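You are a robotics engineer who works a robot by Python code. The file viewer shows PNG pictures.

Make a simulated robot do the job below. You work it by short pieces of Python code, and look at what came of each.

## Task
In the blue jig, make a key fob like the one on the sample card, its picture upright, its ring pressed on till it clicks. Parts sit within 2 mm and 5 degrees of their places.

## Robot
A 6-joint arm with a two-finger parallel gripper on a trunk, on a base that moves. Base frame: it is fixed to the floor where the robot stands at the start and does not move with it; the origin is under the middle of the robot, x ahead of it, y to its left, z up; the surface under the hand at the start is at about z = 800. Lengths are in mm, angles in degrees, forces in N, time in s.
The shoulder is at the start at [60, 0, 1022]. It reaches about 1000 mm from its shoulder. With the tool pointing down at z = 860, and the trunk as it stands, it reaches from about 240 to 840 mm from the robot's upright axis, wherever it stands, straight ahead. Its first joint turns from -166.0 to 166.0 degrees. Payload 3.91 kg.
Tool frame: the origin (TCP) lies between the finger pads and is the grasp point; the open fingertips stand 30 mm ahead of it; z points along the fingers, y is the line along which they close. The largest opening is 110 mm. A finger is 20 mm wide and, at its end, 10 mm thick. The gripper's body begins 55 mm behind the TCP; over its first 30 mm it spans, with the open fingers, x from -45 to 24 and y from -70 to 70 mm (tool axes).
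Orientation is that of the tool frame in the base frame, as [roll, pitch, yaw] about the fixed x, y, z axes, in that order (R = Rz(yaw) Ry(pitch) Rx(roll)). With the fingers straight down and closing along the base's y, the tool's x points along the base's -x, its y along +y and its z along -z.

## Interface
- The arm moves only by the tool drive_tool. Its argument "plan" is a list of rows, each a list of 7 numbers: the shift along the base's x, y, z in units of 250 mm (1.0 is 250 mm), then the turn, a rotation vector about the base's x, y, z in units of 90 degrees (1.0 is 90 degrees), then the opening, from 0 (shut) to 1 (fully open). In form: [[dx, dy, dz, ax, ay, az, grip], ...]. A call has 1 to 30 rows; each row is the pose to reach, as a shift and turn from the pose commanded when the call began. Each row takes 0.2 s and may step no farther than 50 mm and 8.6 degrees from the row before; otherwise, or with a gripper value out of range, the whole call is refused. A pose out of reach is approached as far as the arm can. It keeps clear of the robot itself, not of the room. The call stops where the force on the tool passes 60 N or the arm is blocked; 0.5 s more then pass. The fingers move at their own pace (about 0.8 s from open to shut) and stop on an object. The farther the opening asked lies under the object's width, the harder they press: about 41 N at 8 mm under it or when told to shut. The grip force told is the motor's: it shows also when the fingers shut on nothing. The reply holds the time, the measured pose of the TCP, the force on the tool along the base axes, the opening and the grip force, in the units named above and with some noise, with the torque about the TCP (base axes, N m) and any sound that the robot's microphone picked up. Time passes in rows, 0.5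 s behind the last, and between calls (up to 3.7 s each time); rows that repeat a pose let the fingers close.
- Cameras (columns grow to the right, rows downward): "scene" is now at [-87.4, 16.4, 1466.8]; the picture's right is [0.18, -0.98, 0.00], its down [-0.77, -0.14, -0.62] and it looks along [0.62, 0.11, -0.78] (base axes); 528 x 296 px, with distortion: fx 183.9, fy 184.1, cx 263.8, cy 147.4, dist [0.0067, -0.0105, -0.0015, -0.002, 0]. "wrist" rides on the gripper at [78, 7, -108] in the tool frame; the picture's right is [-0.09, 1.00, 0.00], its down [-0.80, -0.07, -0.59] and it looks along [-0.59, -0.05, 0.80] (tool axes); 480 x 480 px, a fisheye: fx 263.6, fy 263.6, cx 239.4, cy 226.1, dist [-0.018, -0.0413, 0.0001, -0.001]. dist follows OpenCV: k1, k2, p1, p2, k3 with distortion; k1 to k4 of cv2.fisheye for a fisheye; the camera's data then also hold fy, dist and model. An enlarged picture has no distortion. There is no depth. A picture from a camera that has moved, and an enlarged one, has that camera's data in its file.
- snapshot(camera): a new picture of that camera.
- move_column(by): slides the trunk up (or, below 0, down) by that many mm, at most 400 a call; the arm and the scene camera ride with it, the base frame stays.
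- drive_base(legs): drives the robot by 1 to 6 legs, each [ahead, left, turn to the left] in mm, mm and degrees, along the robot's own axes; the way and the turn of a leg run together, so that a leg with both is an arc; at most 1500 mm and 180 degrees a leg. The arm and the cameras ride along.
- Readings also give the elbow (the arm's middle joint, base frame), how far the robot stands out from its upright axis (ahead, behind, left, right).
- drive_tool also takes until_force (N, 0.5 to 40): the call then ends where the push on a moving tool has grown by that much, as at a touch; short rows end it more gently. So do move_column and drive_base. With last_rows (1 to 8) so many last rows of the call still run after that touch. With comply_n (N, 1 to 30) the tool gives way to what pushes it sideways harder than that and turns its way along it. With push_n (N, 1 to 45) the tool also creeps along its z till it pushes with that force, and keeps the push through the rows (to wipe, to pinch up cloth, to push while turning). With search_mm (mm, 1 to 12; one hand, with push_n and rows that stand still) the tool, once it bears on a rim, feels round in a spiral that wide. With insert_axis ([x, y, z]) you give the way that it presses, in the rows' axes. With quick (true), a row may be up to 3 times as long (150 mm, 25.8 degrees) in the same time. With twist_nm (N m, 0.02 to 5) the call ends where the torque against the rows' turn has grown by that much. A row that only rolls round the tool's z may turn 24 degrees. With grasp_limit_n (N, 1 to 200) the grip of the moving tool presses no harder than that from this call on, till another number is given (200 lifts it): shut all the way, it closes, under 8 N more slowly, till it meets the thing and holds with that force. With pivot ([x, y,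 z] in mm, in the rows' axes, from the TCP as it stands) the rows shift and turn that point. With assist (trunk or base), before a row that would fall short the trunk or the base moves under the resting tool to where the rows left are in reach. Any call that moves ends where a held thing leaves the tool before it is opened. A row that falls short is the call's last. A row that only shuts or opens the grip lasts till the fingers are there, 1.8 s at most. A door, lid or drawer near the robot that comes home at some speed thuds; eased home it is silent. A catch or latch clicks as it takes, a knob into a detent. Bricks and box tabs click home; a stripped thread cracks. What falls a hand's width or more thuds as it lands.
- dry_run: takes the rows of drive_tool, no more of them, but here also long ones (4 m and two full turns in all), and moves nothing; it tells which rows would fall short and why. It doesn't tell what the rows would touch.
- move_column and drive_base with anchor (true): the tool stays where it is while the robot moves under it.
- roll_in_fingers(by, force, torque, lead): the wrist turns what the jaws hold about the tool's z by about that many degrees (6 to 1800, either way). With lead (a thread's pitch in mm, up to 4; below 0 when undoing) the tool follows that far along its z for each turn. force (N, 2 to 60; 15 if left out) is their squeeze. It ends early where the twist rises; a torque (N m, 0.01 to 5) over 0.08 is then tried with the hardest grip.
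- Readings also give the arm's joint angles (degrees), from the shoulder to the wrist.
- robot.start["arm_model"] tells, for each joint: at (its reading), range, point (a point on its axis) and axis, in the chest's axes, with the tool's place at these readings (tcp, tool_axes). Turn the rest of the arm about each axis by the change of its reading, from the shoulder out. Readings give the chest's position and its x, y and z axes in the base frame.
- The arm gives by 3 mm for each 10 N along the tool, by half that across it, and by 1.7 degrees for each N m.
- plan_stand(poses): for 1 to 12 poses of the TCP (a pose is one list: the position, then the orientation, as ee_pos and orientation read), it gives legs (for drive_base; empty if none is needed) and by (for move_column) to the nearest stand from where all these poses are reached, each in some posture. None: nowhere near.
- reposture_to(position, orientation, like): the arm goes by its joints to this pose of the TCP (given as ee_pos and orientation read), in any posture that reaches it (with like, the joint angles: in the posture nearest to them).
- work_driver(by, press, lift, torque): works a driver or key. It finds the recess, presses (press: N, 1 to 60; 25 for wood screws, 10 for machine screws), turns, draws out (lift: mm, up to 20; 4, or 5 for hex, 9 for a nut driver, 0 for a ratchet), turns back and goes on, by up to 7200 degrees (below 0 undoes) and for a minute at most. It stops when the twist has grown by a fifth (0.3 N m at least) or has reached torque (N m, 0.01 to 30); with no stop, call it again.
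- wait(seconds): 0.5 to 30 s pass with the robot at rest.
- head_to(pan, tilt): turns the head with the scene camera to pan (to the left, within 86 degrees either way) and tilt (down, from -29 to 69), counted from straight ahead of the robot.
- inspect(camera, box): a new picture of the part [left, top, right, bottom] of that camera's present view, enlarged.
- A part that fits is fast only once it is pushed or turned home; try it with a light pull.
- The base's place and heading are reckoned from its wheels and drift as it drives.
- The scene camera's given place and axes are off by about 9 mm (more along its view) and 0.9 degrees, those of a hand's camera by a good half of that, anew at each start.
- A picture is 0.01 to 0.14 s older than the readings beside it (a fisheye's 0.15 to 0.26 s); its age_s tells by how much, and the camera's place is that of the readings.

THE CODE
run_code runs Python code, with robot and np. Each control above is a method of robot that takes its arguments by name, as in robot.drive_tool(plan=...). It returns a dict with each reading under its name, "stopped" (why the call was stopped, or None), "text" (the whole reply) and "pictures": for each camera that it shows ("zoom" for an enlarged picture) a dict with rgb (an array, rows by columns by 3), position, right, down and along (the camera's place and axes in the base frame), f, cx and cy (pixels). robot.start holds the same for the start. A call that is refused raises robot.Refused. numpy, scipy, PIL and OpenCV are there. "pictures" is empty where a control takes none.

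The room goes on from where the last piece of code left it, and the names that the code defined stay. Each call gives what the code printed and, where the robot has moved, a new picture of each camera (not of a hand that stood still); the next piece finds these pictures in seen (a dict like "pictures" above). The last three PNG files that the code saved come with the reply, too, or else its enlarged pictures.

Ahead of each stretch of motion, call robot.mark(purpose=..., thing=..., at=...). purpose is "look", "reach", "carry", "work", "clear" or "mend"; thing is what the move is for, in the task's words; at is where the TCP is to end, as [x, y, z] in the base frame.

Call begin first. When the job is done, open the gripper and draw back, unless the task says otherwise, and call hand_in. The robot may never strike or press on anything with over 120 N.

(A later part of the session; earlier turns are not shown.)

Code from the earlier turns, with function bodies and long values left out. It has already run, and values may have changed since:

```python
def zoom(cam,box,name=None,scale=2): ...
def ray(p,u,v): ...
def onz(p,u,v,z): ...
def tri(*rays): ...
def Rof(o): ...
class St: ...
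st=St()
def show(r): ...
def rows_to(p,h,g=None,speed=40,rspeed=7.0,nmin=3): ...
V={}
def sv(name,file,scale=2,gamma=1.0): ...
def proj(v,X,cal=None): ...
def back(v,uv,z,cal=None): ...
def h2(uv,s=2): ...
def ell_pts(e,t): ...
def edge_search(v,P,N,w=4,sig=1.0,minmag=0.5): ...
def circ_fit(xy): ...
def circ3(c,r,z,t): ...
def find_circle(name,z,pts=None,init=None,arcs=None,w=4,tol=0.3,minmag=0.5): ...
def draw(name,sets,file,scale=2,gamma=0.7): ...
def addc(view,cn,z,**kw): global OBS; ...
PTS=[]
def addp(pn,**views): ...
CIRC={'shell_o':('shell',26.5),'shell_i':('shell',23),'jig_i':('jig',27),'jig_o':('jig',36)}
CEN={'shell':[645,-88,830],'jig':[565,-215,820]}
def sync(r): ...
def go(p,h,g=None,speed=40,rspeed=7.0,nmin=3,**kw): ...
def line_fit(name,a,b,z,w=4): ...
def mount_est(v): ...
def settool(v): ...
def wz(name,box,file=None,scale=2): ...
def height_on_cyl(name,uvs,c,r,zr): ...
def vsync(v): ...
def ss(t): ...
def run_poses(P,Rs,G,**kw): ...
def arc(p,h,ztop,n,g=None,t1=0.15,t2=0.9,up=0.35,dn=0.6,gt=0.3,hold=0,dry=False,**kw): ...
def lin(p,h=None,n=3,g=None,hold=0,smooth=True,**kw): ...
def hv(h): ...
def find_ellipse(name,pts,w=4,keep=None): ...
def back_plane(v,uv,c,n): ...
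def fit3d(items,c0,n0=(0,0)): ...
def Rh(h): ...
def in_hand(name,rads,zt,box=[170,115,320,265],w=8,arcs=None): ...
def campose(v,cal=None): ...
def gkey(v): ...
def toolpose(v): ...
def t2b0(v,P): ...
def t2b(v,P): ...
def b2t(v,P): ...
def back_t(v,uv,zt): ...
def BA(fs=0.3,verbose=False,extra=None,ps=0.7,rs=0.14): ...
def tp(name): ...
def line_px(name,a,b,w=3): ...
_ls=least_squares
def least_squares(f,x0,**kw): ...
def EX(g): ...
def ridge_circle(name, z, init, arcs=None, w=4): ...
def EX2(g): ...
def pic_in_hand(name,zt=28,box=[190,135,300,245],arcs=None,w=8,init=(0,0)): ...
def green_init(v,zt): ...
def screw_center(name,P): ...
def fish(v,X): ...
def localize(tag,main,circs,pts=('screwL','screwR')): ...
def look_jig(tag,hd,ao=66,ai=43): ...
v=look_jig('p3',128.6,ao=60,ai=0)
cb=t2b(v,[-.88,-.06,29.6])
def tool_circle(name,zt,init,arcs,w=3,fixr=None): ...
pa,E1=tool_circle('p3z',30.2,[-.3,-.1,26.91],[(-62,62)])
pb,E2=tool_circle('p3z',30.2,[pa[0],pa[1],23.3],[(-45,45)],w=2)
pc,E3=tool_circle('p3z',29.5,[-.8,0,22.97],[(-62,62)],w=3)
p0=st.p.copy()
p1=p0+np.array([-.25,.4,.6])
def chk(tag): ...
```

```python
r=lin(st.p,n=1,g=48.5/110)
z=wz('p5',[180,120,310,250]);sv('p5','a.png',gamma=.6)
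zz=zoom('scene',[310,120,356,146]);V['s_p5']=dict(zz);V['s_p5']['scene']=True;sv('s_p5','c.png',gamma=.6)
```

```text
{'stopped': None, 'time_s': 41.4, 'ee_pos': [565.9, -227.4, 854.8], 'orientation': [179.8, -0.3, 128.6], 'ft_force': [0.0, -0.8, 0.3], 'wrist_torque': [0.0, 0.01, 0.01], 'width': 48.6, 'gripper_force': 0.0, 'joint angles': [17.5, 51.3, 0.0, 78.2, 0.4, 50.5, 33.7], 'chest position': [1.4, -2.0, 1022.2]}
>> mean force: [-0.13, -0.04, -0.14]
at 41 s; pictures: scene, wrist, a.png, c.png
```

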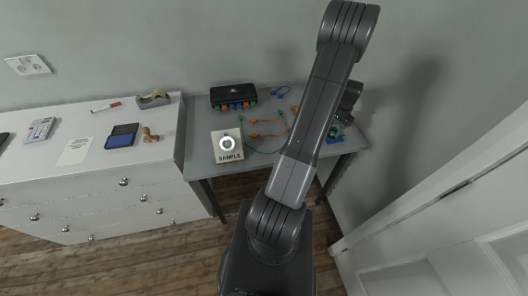

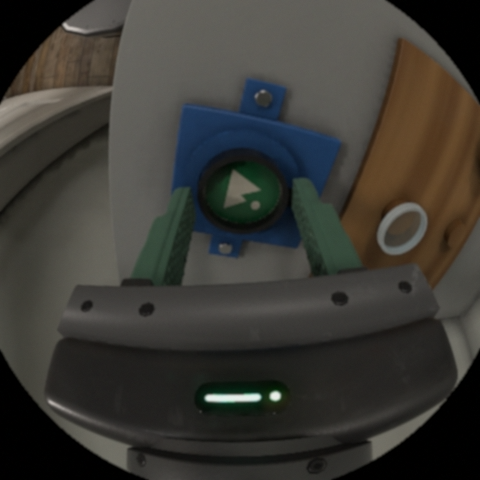

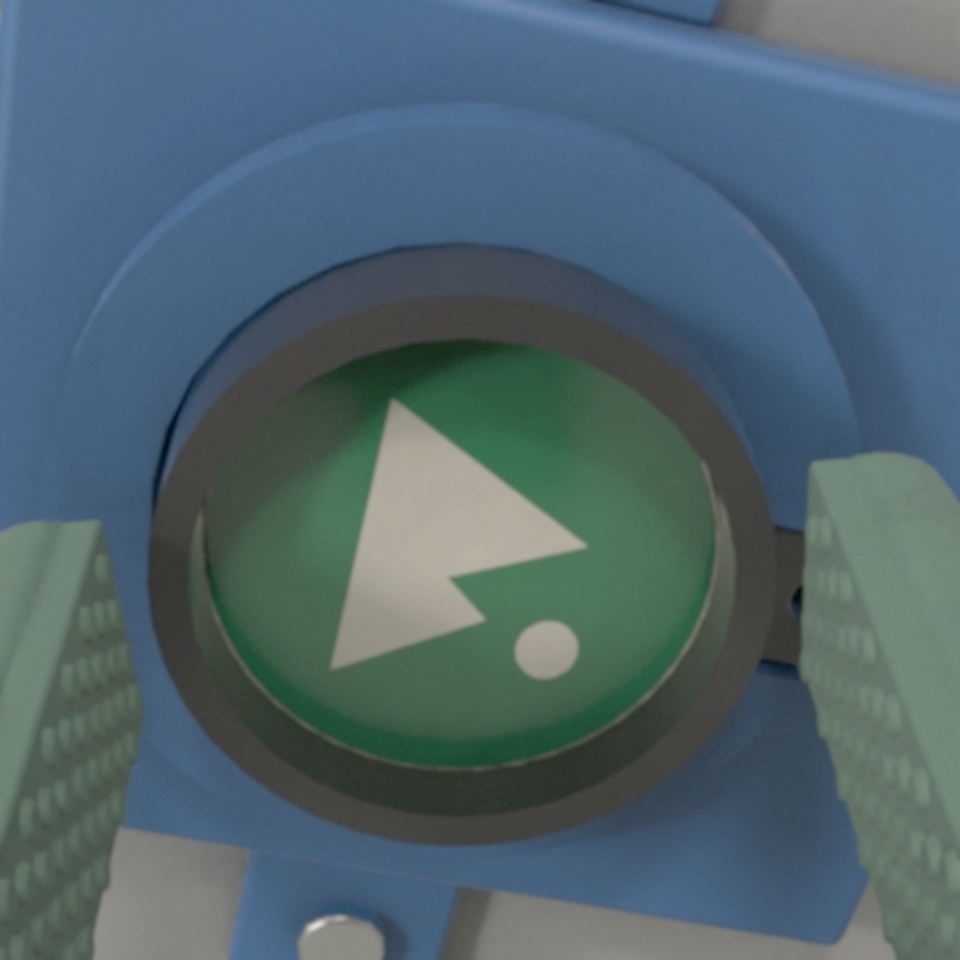

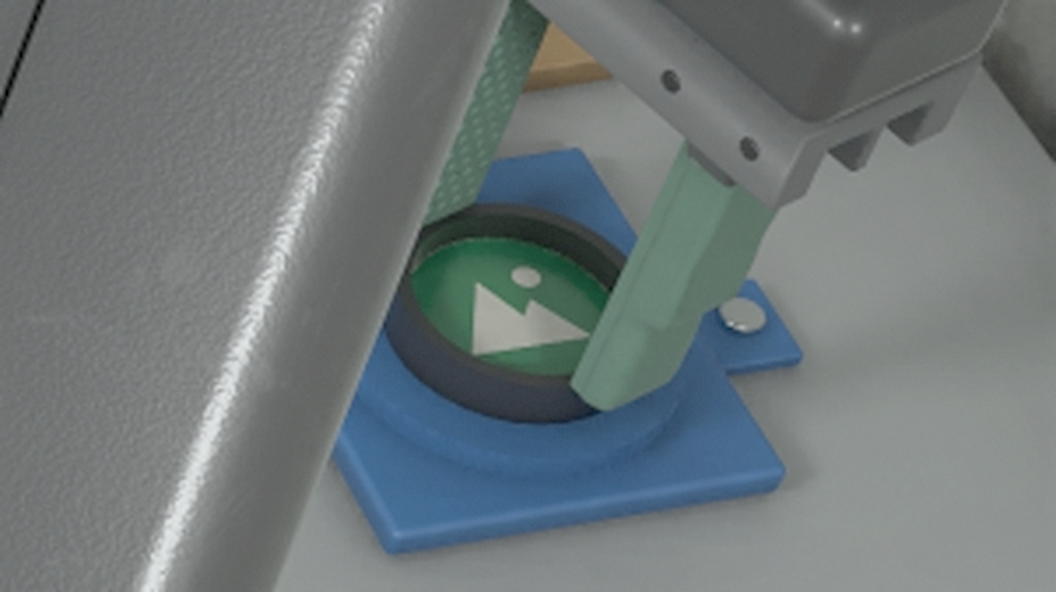

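```python
v=V['p5'];localize('p5','p5',[]);tp('p5')
po,E1=find_circle('p5',823.9,init=[567.6,-227,26.91],w=4);pi_,E2=find_circle('p5',823.9,init=[po[0],po[1],23.3],w=3)
def rayc(name,uv):
    o=campose(V[name])[0];d=back(V[name],h2(uv),800)[0]-o;return o,d/np.linalg.norm(d)
for a,b in (((547,649.5),(526,276.5)),((392,397),(472,356)),((590,546),(477,280))): print(tri(rayc('p5',a),rayc('s_p5',b)))
line_fit('p5',(335,650),(388,415),816)
print('tips',back_t(v,h2([(100,519),(811,461)]),30))
# window: top outer edge on the far side of each view
CIRC['lens']=('lens',23);CEN['lens']=[685,-180,825];CIRC['lensb']=('lensb',23);CEN['lensb']=[685,-180,818]
E=addc('lens2','lens',825,pts=[(262,520),(330,620),(470,657),(620,605),(690,510)],arcs=[(-150,10)],w=3)
c0=circ_fit(back(V['lens2'],E,825)[:,:2])[0]
Eb=addc('lens2','lensb',818,init=c0,arcs=[(40,180)],w=5)
E=addc('lens11','lens',825,init=c0,arcs=[(-80,70)],w=5);Eb=addc('lens11','lensb',818,init=c0,arcs=[(105,245)],w=5);draw('lens11',[E,Eb],'a.png')
E=addc('lens7','lens',825,init=c0,arcs=[(-135,10)],w=5);Eb=addc('lens7','lensb',818,init=c0,arcs=[(50,185)],w=5);draw('lens7',[E,Eb],'b.png')
Eb=addc('lens3','lensb',818,init=c0,arcs=[(35,170)],w=5)
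E=addc('s_ring','lens',825,init=c0,arcs=[(-85,55)],w=3,tol=.5);Eb=addc('s_ring','lensb',818,init=c0,arcs=[(95,235)],w=3,tol=.5)
CIRC['ring_o']=('ring',31);CIRC['ring_i']=('ring',20);CEN['ring']=[712,-262,817]
E1=addc('s_ring','ring_o',817,pts=[(472,228),(580,168),(752,280),(640,350)],tol=.5,w=3);E2=addc('s_ring','ring_i',817,pts=[(519,240),(590,198),(704,275),(630,319)],tol=.5,w=3)
draw('s_ring',[E,Eb,E1,E2],'c.png')
E1=addc('ring6','ring_o',817,pts=[(97,710),(385,356),(480,480),(190,837),(400,697)],w=3);E2=addc('ring6','ring_i',817,pts=[(155,690),(340,462),(405,535),(215,774)],w=3)
BA(extra=EX2,fs=.2)
```

```text
loc [ 0.16 -0.25 -0.47  0.02  0.01  0.01] cost 0.4
p5 tool [ 567.17 -226.66  854.65] [179.8   -0.37 128.55] | cmd [ 566.57 -226.93  855.  ] [180.    0.  128.7]
p5 z 823.9 circle [ 567.58 -227.12   26.89] n 117 / 120 rms 0.060
p5 z 823.9 circle [ 567.59 -227.14   23.35] n 120 / 120 rms 0.070
(array([ 579.49, -230.48,  817.02]), [0.0004935113906148263, 0.0004935113905364656])
(array([ 554.25, -217.6 ,  816.56]), [0.04112619447163321, 0.04112619447169147])
(array([ 576.34, -219.69,  817.3 ]), [0.13400156430961957, 0.13400156430966614])
p5 line [ 563.35 -241.85  816.  ] [ 554.86 -219.46  816.  ] heading 110.77 n 40
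tips [[  9.86 -29.32  30.  ]
 [  9.9   29.24  30.  ]]
lens2 z 825 circle [ 685.16 -179.4    22.79] n 54 / 54 rms 0.049
lens2 z 818 circle [ 685.77 -180.8    23.01] n 47 / 47 rms 0.028
lens11 z 825 circle [ 682.96 -179.25   24.31] n 27 / 50 rms 0.101
lens11 z 818 circle [ 685.8  -180.83   22.98] n 47 / 47 rms 0.038
lens7 z 825 circle [ 685.44 -179.85   22.66] n 49 / 49 rms 0.034
lens7 z 818 circle [ 686.14 -180.94   23.01] n 45 / 45 rms 0.024
lens3 z 818 circle [ 685.73 -180.64   22.96] n 45 / 45 rms 0.030
s_ring z 825 circle [ 683.63 -180.74   22.73] n 47 / 47 rms 0.103
s_ring z 818 circle [ 684.61 -181.     22.67] n 47 / 47 rms 0.092
s_ring z 817 circle [ 714.36 -263.04   30.56] n 120 / 120 rms 0.098
s_ring z 817 circle [ 714.37 -263.09   20.22] n 120 / 120 rms 0.129
ring6 z 817 circle [ 715.13 -263.4    30.65] n 120 / 120 rms 0.065
ring6 z 817 circle [ 715.24 -263.42   20.23] n 116 / 120 rms 0.104
w [-3.   -2.83  5.2   0.09  0.21  0.12] [0.25 0.24 0.23 0.08 0.08 0.07]
screwL [ 546.63 -174.37  805.46] [0.34 0.32 0.49]
screwR [ 587.67 -280.76  805.43] [0.36 0.47 0.49]
jig [ 567.04 -227.46  813.12] [0.33 0.37 0.47]
lens [ 685.79 -180.93  823.15] [0.32 0.39 0.51]
lensb [ 685.98 -181.31  817.44] [0.31 0.37 0.48]
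pic [ 762.65 -143.41  821.05] [0.42 0.42 0.54]
ring [ 715.23 -263.4   816.46] [0.55 0.52 0.61]
shell [645.87 -96.12 824.05] [0.29 0.31 0.49]
sj [ 567.95 -227.07  823.92] [0.34 0.37 0.46]
jig_i r 27.35; jig_o r 36.95; lens r 23.11; lensb r 23.02; pic r 22.84; ring_i r 20.23; ring_o r 30.64; shell_i r 23.28; shell_o r 26.90; sj_i r 23.27; sj_o r 26.91; 
{'prior': 2.7, 'pose': 5.5, 'fing': 3.2, 'pts': 5.0, 'lens11:lens': 6.1, 'extra': 0.8}
at 41 s; pictures: a.png, b.png, c.png
```

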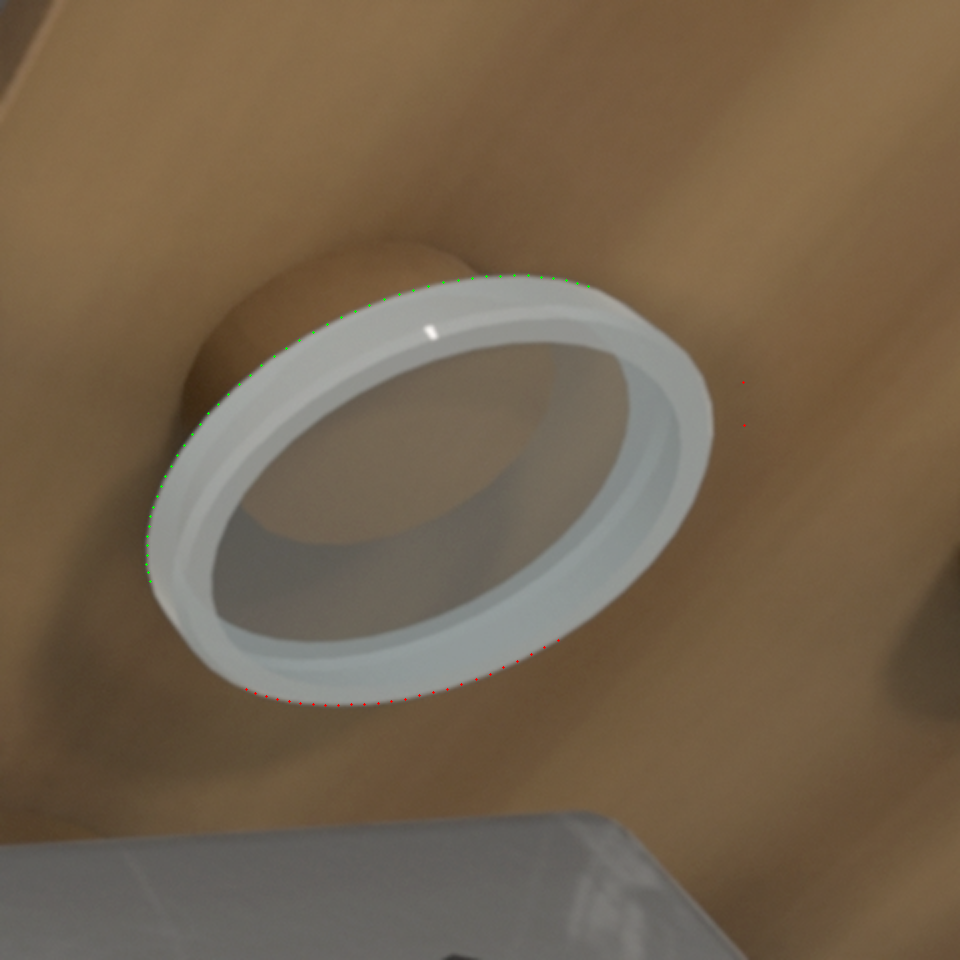

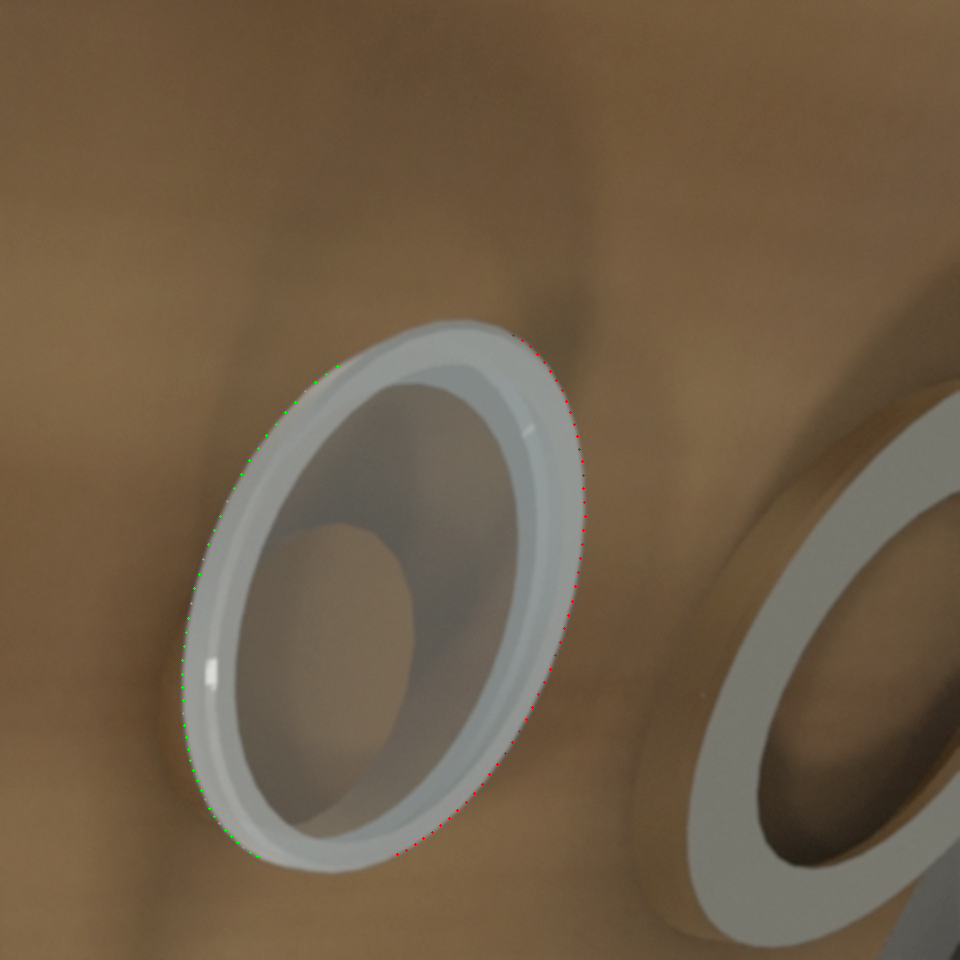

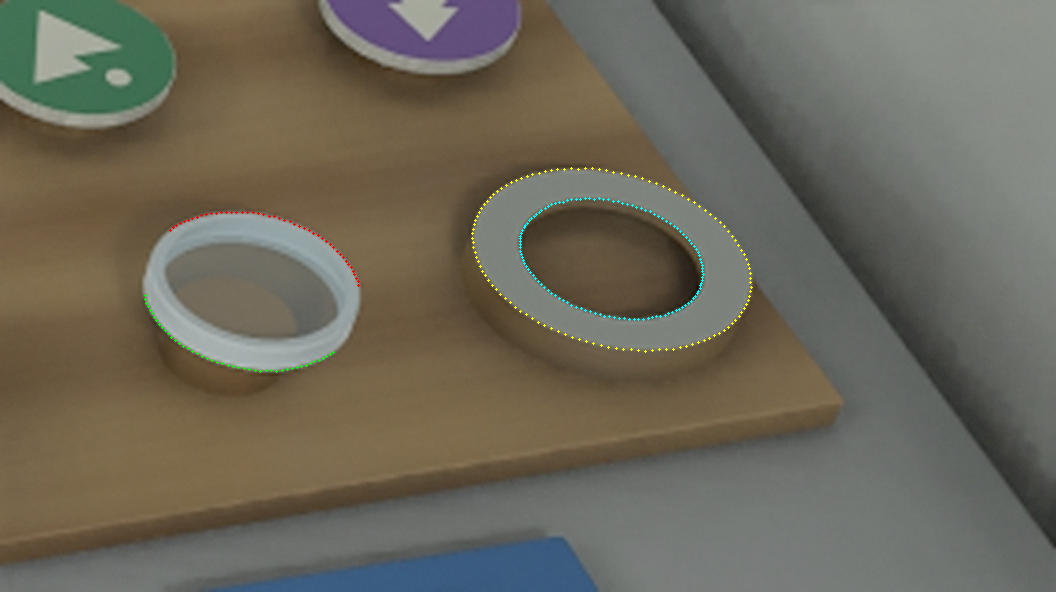

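```python
E=addc('lens11','lens',823.3,init=[685.9,-181.1,23.05],arcs=[(-80,70)],w=4)
robot.mark(purpose='reach',thing='clear window',at=[685.9,-181.1,850.3])
r=arc([685.4,-181.5,860],128.7,874,12,g=58/110,t1=.1,t2=.88,up=.3,dn=.62,gt=.25,hold=1)
z=wz('l1',[190,125,300,235]);sv('l1','a.png',gamma=.8);tp('l1')
z=wz('l1w',[60,60,420,300]);sv('l1w','b.png',gamma=.8)
zz=zoom('scene',[280,55,400,140],'c.png')
```

```text
lens11 z 823.3 circle [ 685.86 -181.41   22.58] n 50 / 50 rms 0.065
{'stopped': None, 'time_s': 44.1, 'ee_pos': [685.3, -180.6, 858.4], 'orientation': [179.9, -0.4, 128.7], 'ft_force': [0.2, 0.4, 0.1], 'wrist_torque': [-0.02, 0.01, 0.02], 'width': 58.1, 'gripper_force': 0.0, 'joint angles': [10.5, 60.5, 0.0, 56.9, 0.4, 62.6, 40.7], 'chest position': [1.8, -1.9, 1022.2]}
l1 tool [ 684.97 -181.62  859.44] [179.85  -0.37 128.67] | cmd [ 685.4 -181.5  860. ] [180.    0.  128.7]
at 44 s; pictures: scene, wrist, a.png, b.png, c.png
```

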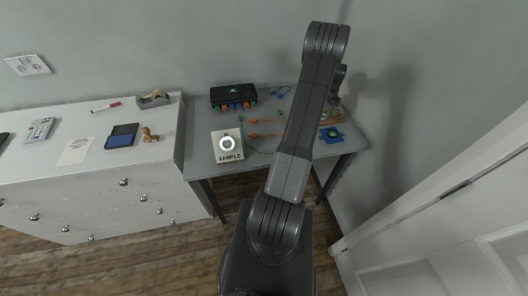

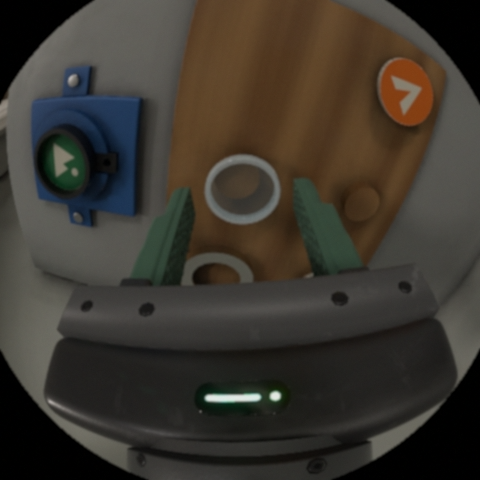

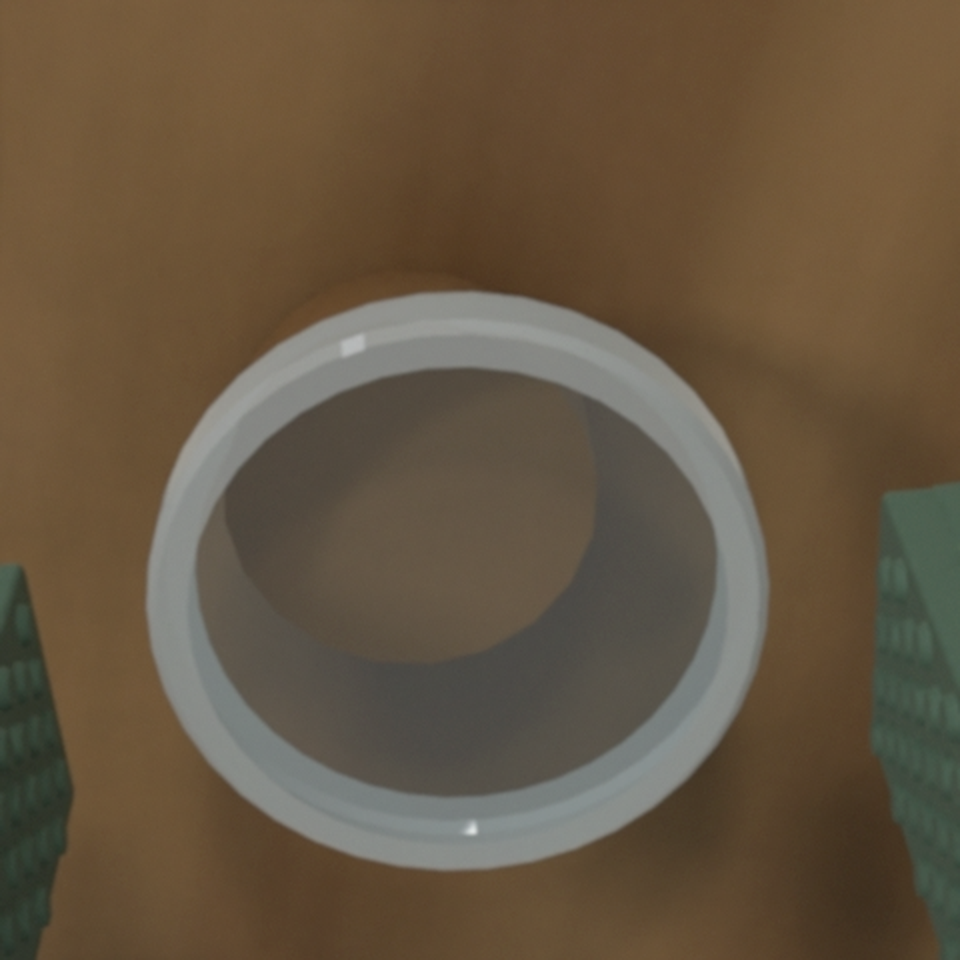

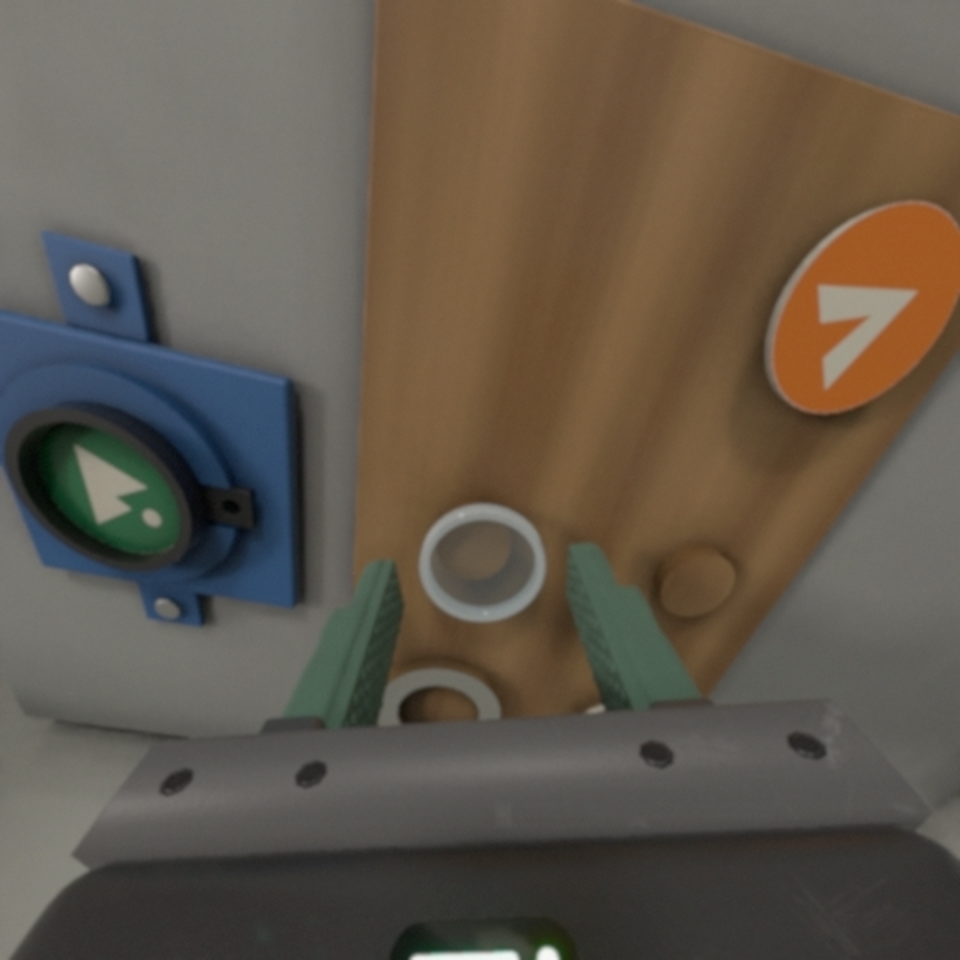

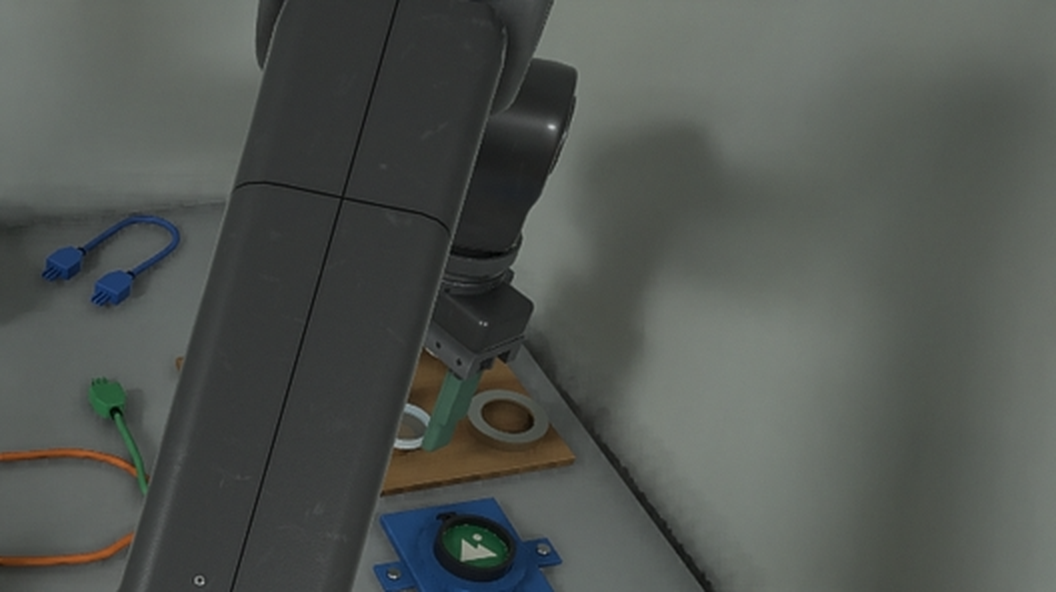

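```python
V['s_arm']=dict(zz);V['s_arm']['scene']=True
A,B=line_fit('ring6',(350,935),(920,28),800)
d=(B-A)/np.linalg.norm(B-A);nw=np.array([-d[1],d[0],0]);print('ring to table edge',(CEN['ring']-A)@nw,'lens',(CEN['lens']-A)@nw)
wc=np.array([685,-181.3,1064.5])
print([ (k,(proj(V['s_arm'],wc+k*hv(-100.5))[0]*2).round()) for k in (0,30,40,50,60,70,80)])
print([ (k,(proj(V['s_arm'],wc+[0,0,-k])[0]*2).round()) for k in (40,70,100,150,235)])
v=V['l1']
E=addc('l1','lens',823.3,init=[685.6,-181.3,23.05],arcs=[(-125,25)],w=7);Eb=addc('l1','lensb',817.5,init=[685.6,-181.3,23.05],arcs=[(62,196)],w=7);draw('l1',[E,Eb],'a.png')
obs=localize('l1','l1',[('lens',E),('lensb',Eb)])
for o in obs: PTS.append(o)
def EX3(g): return EX2(g)+[*((g('clens')[:2]-g('clensb')[:2])/.05),(g('rlens',1)[0]-g('rlensb',1)[0])/.02]
BA(extra=EX3,fs=.2);tp('l1');print(b2t(v,CEN['lens']),b2t(v,CEN['lensb']))
zz=zoom('scene',[305,58,385,103],'c.png')
```

```text
ring6 line [ 693.81 -342.24  800.  ] [ 803.02 -300.61  800.  ] heading 20.87 n 40
ring to table edge 66.03832221280649 lens 153.58219297492266
[(0, array([503., 124.])), (30, array([553., 133.])), (40, array([571., 136.])), (50, array([588., 139.])), (60, array([605., 142.])), (70, array([622., 145.])), (80, array([640., 148.]))]
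[(40, array([483., 183.])), (70, array([469., 225.])), (100, array([456., 264.])), (150, array([436., 325.])), (235, array([405., 417.]))]
l1 z 823.3 circle [ 685.26 -182.04   22.85] n 50 / 50 rms 0.035
l1 z 817.5 circle [ 685.44 -182.27   22.98] n 45 / 45 rms 0.027
loc [ 0.81 -0.4  -0.7  -0.02  0.08 -0.02] cost 4.5
w [-2.95 -2.86  5.2   0.08  0.19  0.12] [0.24 0.22 0.22 0.08 0.08 0.07]
screwL [ 546.54 -174.42  805.42] [0.33 0.31 0.48]
screwR [ 587.6  -280.85  805.39] [0.35 0.45 0.48]
jig [ 566.97 -227.54  813.08] [0.32 0.36 0.46]
lens [ 685.91 -181.4   822.95] [0.29 0.34 0.47]
lensb [ 685.92 -181.4   817.36] [0.29 0.34 0.46]
pic [ 762.68 -143.64  820.9 ] [0.41 0.39 0.52]
ring [ 715.17 -263.62  816.33] [0.54 0.5  0.6 ]
shell [645.87 -96.26 823.94] [0.28 0.29 0.48]
sj [ 567.87 -227.15  823.89] [0.32 0.36 0.45]
jig_i r 27.35; jig_o r 36.95; lens r 22.94; lensb r 22.95; pic r 22.86; ring_i r 20.23; ring_o r 30.64; shell_i r 23.29; shell_o r 26.91; sj_i r 23.27; sj_o r 26.91; 
{'prior': 2.7, 'pose': 5.5, 'fing': 3.3, 'pts': 5.1, 'extra': 0.8}
l1 tool [ 685.35 -180.69  859.71] [179.81  -0.32 128.7 ] | cmd [ 685.4 -181.5  860. ] [180.    0.  128.7]
[-1.12 -0.13 36.75] [-1.15 -0.14 42.35]
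at 44 s; pictures: a.png, c.png
```

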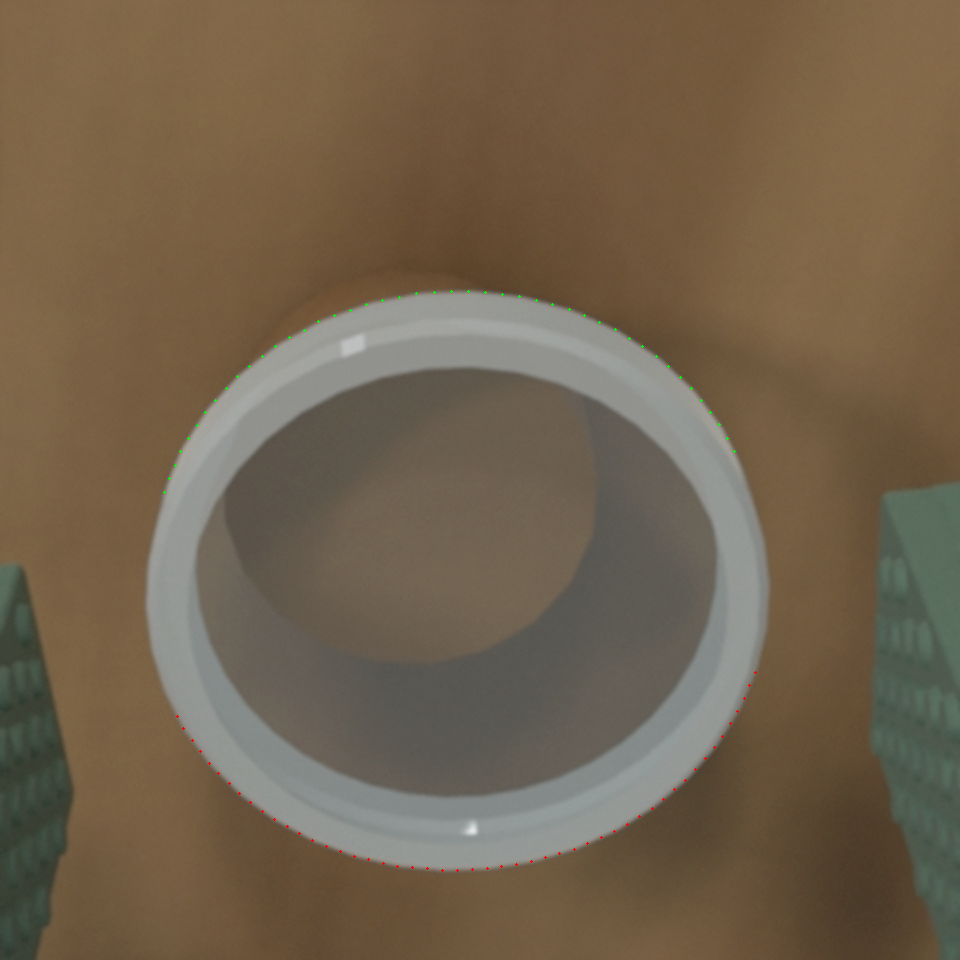

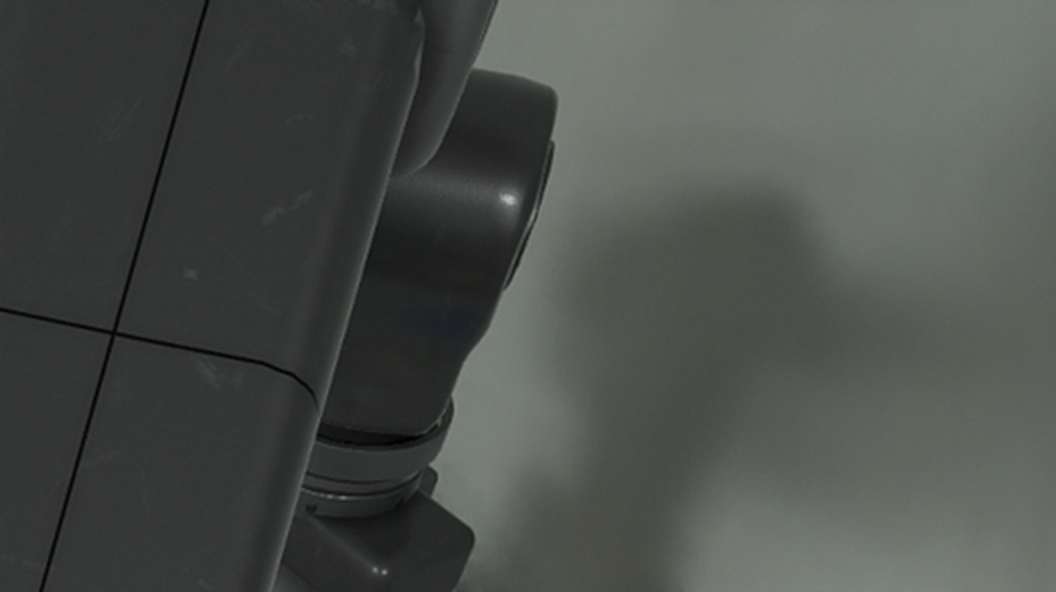

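```python
p0=st.p.copy();p1=p0+np.array([.35,-.8,-9.6])
P=[p0+(p1-p0)*ss(i/3) for i in (1,2,3)]+[p1]*4
r=run_poses(P,[st.R]*7,[x/110 for x in (52,52,52,52,48,44.5,41)])
def lens_in_hand(name,zt=27.0,init=(0,0),w=9,box=[190,135,300,245],near=(-62,62)):
    v=wz(name,box);R_=CIRC['lens'][1];th=CEN['lens'][2]-CEN['lensb'][2]
    pa,E1=tool_circle(name,zt,[*init,R_],[(118,242)],w=w);pb,E2=tool_circle(name,zt+th,[*init,R_],[near],w=w)
    f=lambda x:np.r_[np.linalg.norm(back_t(v,E1,x[2])[:,:2]-x[:2],axis=1)-R_,np.linalg.norm(back_t(v,E2,x[2]+th)[:,:2]-x[:2],axis=1)-R_]
    s=_ls(f,[*init,zt],loss='soft_l1',f_scale=.1);print('lens top in tool',s.x,f(s.x).std());draw(name,[E1,E2],'a.png');return s.x
lx=lens_in_hand('l2')
```

```text
{'stopped': None, 'time_s': 46.2, 'ee_pos': [686.7, -182.0, 849.8], 'orientation': [179.8, -0.1, 128.6], 'ft_force': [-0.4, 0.8, -0.2], 'wrist_torque': [-0.01, 0.0, 0.03], 'width': 44.3, 'gripper_force': 16.9, 'joint angles': [10.5, 61.4, 0.0, 57.0, 0.2, 61.5, 40.8], 'chest position': [1.8, -1.8, 1022.2]}
>> mean force: [-0.04, -0.02, 0.01]
l2 zt 27.0 fixed r [-0.6  -0.09 22.94] free [-0.34 -0.09 23.17] 62 62
l2 zt 32.59400375296764 fixed r [-0.19 -0.04 22.94] free [-0.57 -0.04 23.27] 62 62
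lens top in tool [ 0.18 -0.03 26.02] 0.0358591148099305
at 46 s; pictures: scene, wrist, a.png
```

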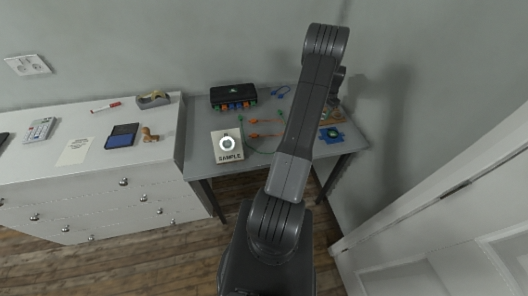

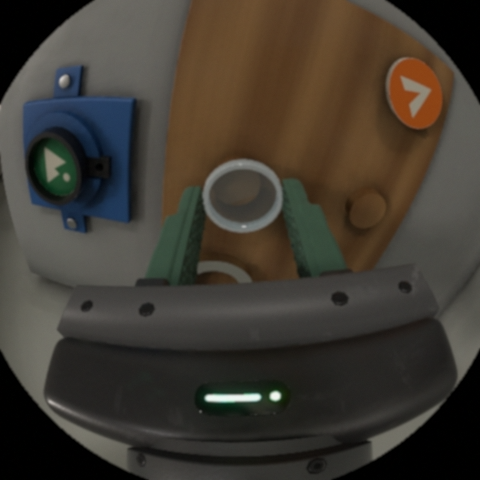

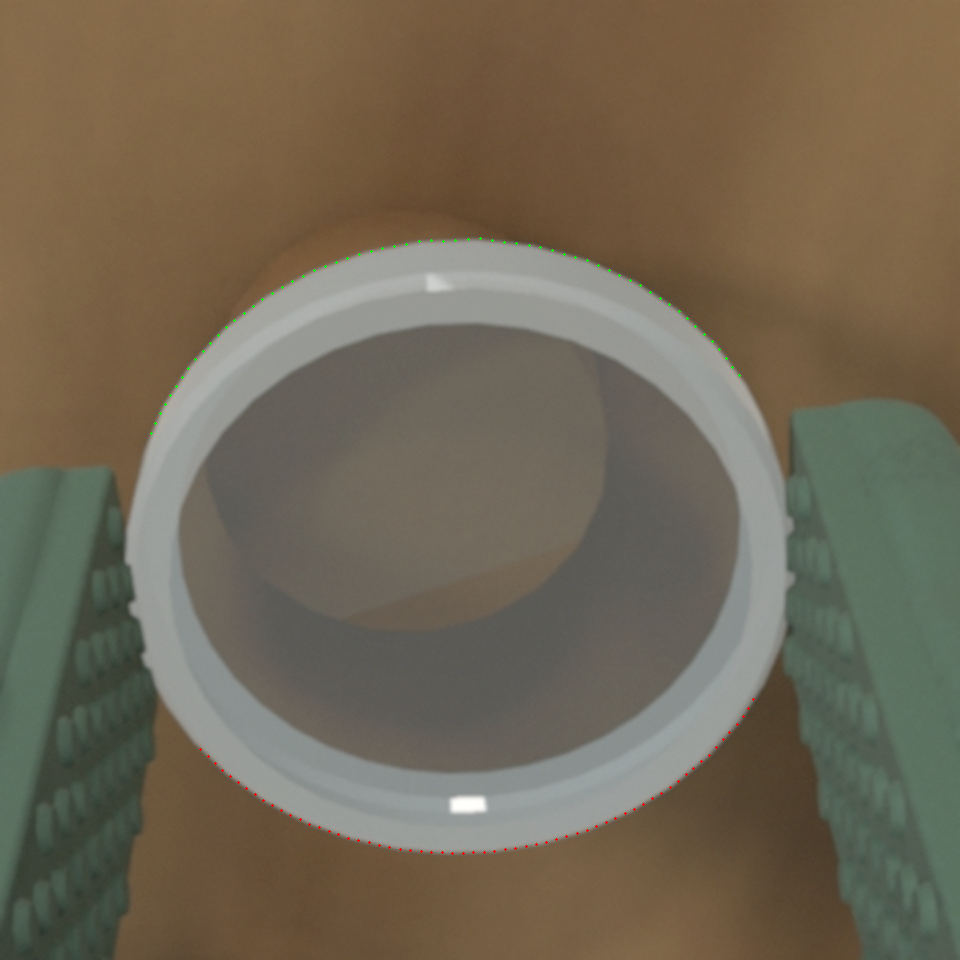

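```python
CEN['sj']=np.array([567.55,-227.25,823.89])
robot.mark(purpose='carry',thing='clear window into the shell',at=[567.6,-227.3,854.3])
tgt=np.array([*CEN['sj'][:2],858.5])-0.18*hv(128.7)+np.array([-.5,-.6,0])
r=arc(tgt,128.7,870,14,t1=.1,t2=.85,up=.28,dn=.62,hold=2)
def lens_pose(name,x0,w=4):
    v=wz(name,[190,135,300,245]);R_=CIRC['lens'][1];th=CEN['lens'][2]-CEN['lensb'][2]
    pa,E1=tool_circle(name,x0[2],[*x0[:2],R_],[(112,248)],w=w);pb,E2=tool_circle(name,x0[2]+th,[*x0[:2],R_],[(-66,66)],w=w)
    def pl(x):
        n_=np.array([x[3],x[4],1.]);n_/=np.linalg.norm(n_);Rt=toolpose(v)[1];return t2b(v,x[:3]),t2b(v,x[:3]+th*n_),Rt.apply(n_)
    def f(x):
        a,b,n_=pl(x);return np.r_[np.linalg.norm(back_plane(v,E1,a,n_)-a,axis=1)-R_,np.linalg.norm(back_plane(v,E2,b,n_)-b,axis=1)-R_]
    s=_ls(f,[*x0[:3],0,0],loss='soft_l1',f_scale=.1);bt=b2t(v,pl(s.x)[1]);print('top',s.x[:3],'tilt',np.degrees(s.x[3:]),'bottom',bt,f(s.x).std());draw(name,[E1,E2],'b.png');return s.x,bt
lx2,bt=lens_pose('l3',lx)
def look_jig(tag,hd,ao=58):
    v=wz(tag,[180,120,310,250]);localize(tag,tag,[]);tp(tag)
    c=b2t(v,CEN['sj']);pa,E1=tool_circle(tag,c[2],[c[0],c[1],26.91],[(-ao,ao)],w=4)
    draw(tag,[E1],'a.png',gamma=.5);s=np.array([pa[0],pa[1],c[2]]);print('shell in tool',s,'base',t2b(v,s))
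    zz=zoom('scene',[310,120,356,146]);V['s_'+tag]=dict(zz);V['s_'+tag]['scene']=True;sv('s_'+tag,'c.png',gamma=.6)
    return v,s
v,s=look_jig('l3j',128.7);print('err',t2b(v,s)-t2b(v,bt))
```

```text
{'stopped': None, 'time_s': 49.5, 'ee_pos': [565.4, -227.3, 858.5], 'orientation': [179.8, -0.1, 128.6], 'ft_force': [0.1, 0.3, -0.7], 'wrist_torque': [-0.03, -0.02, 0.0], 'width': 44.3, 'gripper_force': 17.1, 'joint angles': [17.5, 51.0, 0.0, 78.3, 0.2, 50.6, 33.7], 'chest position': [1.4, -2.0, 1022.2]}
>> mean force: [-0.04, -0.44, -0.09]
l3 zt 26.0214159795032 fixed r [ 0.16 -0.01 22.94] free [ 0.25 -0.01 23.02] 68 68
l3 zt 31.615419732470837 fixed r [ 0.22  0.01 22.94] free [-0.02  0.01 23.15] 66 66
top [ 0.4   0.03 25.58] tilt [ 0.42 -0.17] bottom [ 0.44  0.02 31.18] 0.026527459253951825
loc [-0.76 -0.17 -0.6  -0.   -0.05 -0.08] cost 1.3
l3j tool [ 566.77 -227.27  857.25] [179.83  -0.12 128.56] | cmd [ 567.16 -227.99  858.5 ] [180.    0.  128.7]
l3j zt 33.35959877604369 fixed r [-0.54  0.48 26.91] free [-0.42  0.48 26.8 ] 57 58
shell in tool [-0.54  0.48 33.36] base [ 567.51 -227.28  823.89]
err [ 0.98 -0.47 -2.18]
at 50 s; pictures: scene, wrist, b.png, a.png, c.png
```

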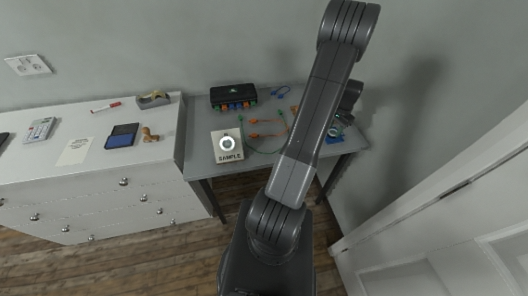

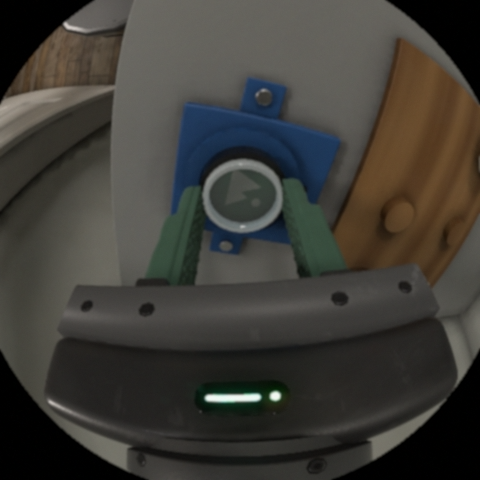

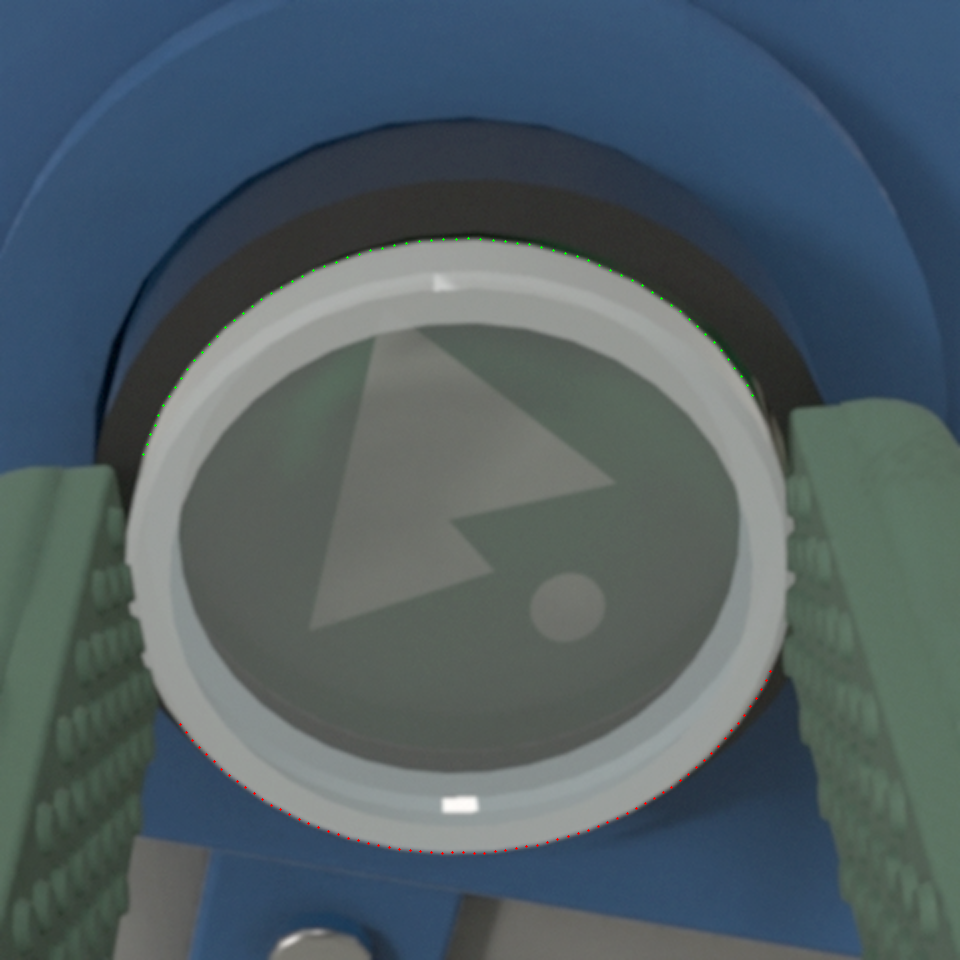

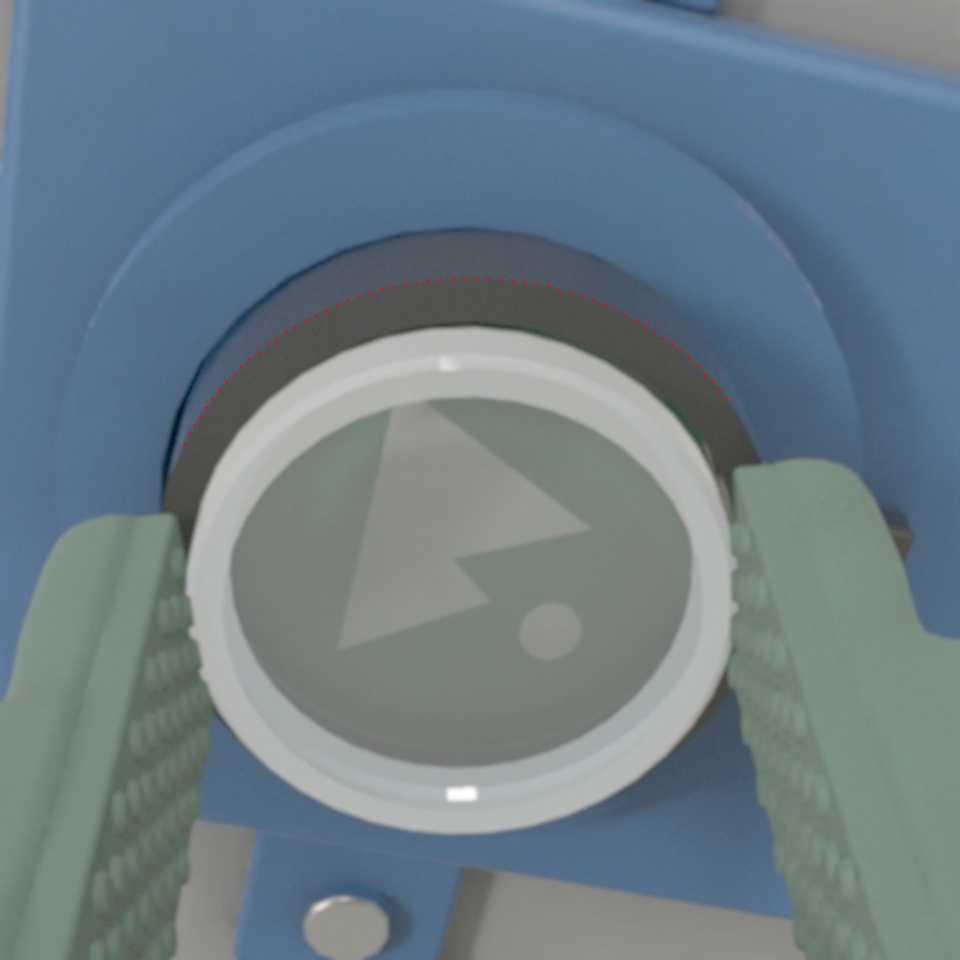

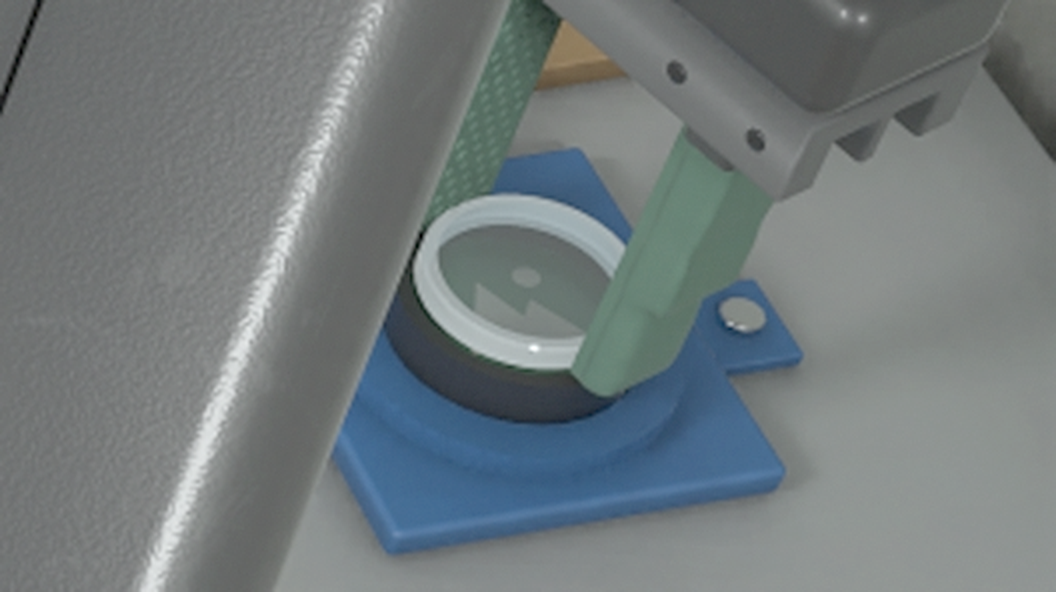

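```python
r=lin(st.p+np.array([.55,-.55,-1.1]),n=1,hold=2)
lx2,bt=lens_pose('l4',lx);bt=bt+np.array([-.1,0,.2])
v,s=look_jig('l4j',128.7);print('err',t2b(v,s)-t2b(v,bt))
```

```text
{'stopped': None, 'time_s': 50.2, 'ee_pos': [567.8, -229.0, 857.4], 'orientation': [179.8, -0.1, 128.6], 'ft_force': [0.4, -1.1, 0.4], 'wrist_torque': [0.0, 0.03, 0.0], 'width': 44.3, 'gripper_force': 16.8, 'joint angles': [17.7, 51.2, 0.0, 78.0, 0.2, 50.7, 33.6], 'chest position': [1.4, -2.0, 1022.2]}
>> mean force: [0.21, -0.05, 0.19]
l4 zt 26.0214159795032 fixed r [ 0.16 -0.02 22.94] free [ 0.25 -0.02 23.02] 68 68
l4 zt 31.615419732470837 fixed r [ 0.24 -0.01 22.94] free [ 0.01 -0.   23.14] 66 66
top [ 0.42  0.02 25.57] tilt [ 0.37 -0.1 ] bottom [ 0.46  0.01 31.16] 0.02817222557679394
loc [-0.14 -0.03  0.5   0.02 -0.04  0.04] cost 0.4
l4j tool [ 568.01 -228.95  856.58] [179.84  -0.24 128.61] | cmd [ 567.71 -228.54  857.4 ] [180.    0.  128.7]
l4j zt 32.700311539305766 fixed r [ 1.46  0.54 26.91] free [ 1.53  0.54 26.85] 57 58
shell in tool [ 1.46  0.54 32.7 ] base [ 567.5  -227.31  823.89]
err [-0.27  1.2  -1.33]
at 50 s; pictures: scene, wrist, b.png, a.png, c.png
```

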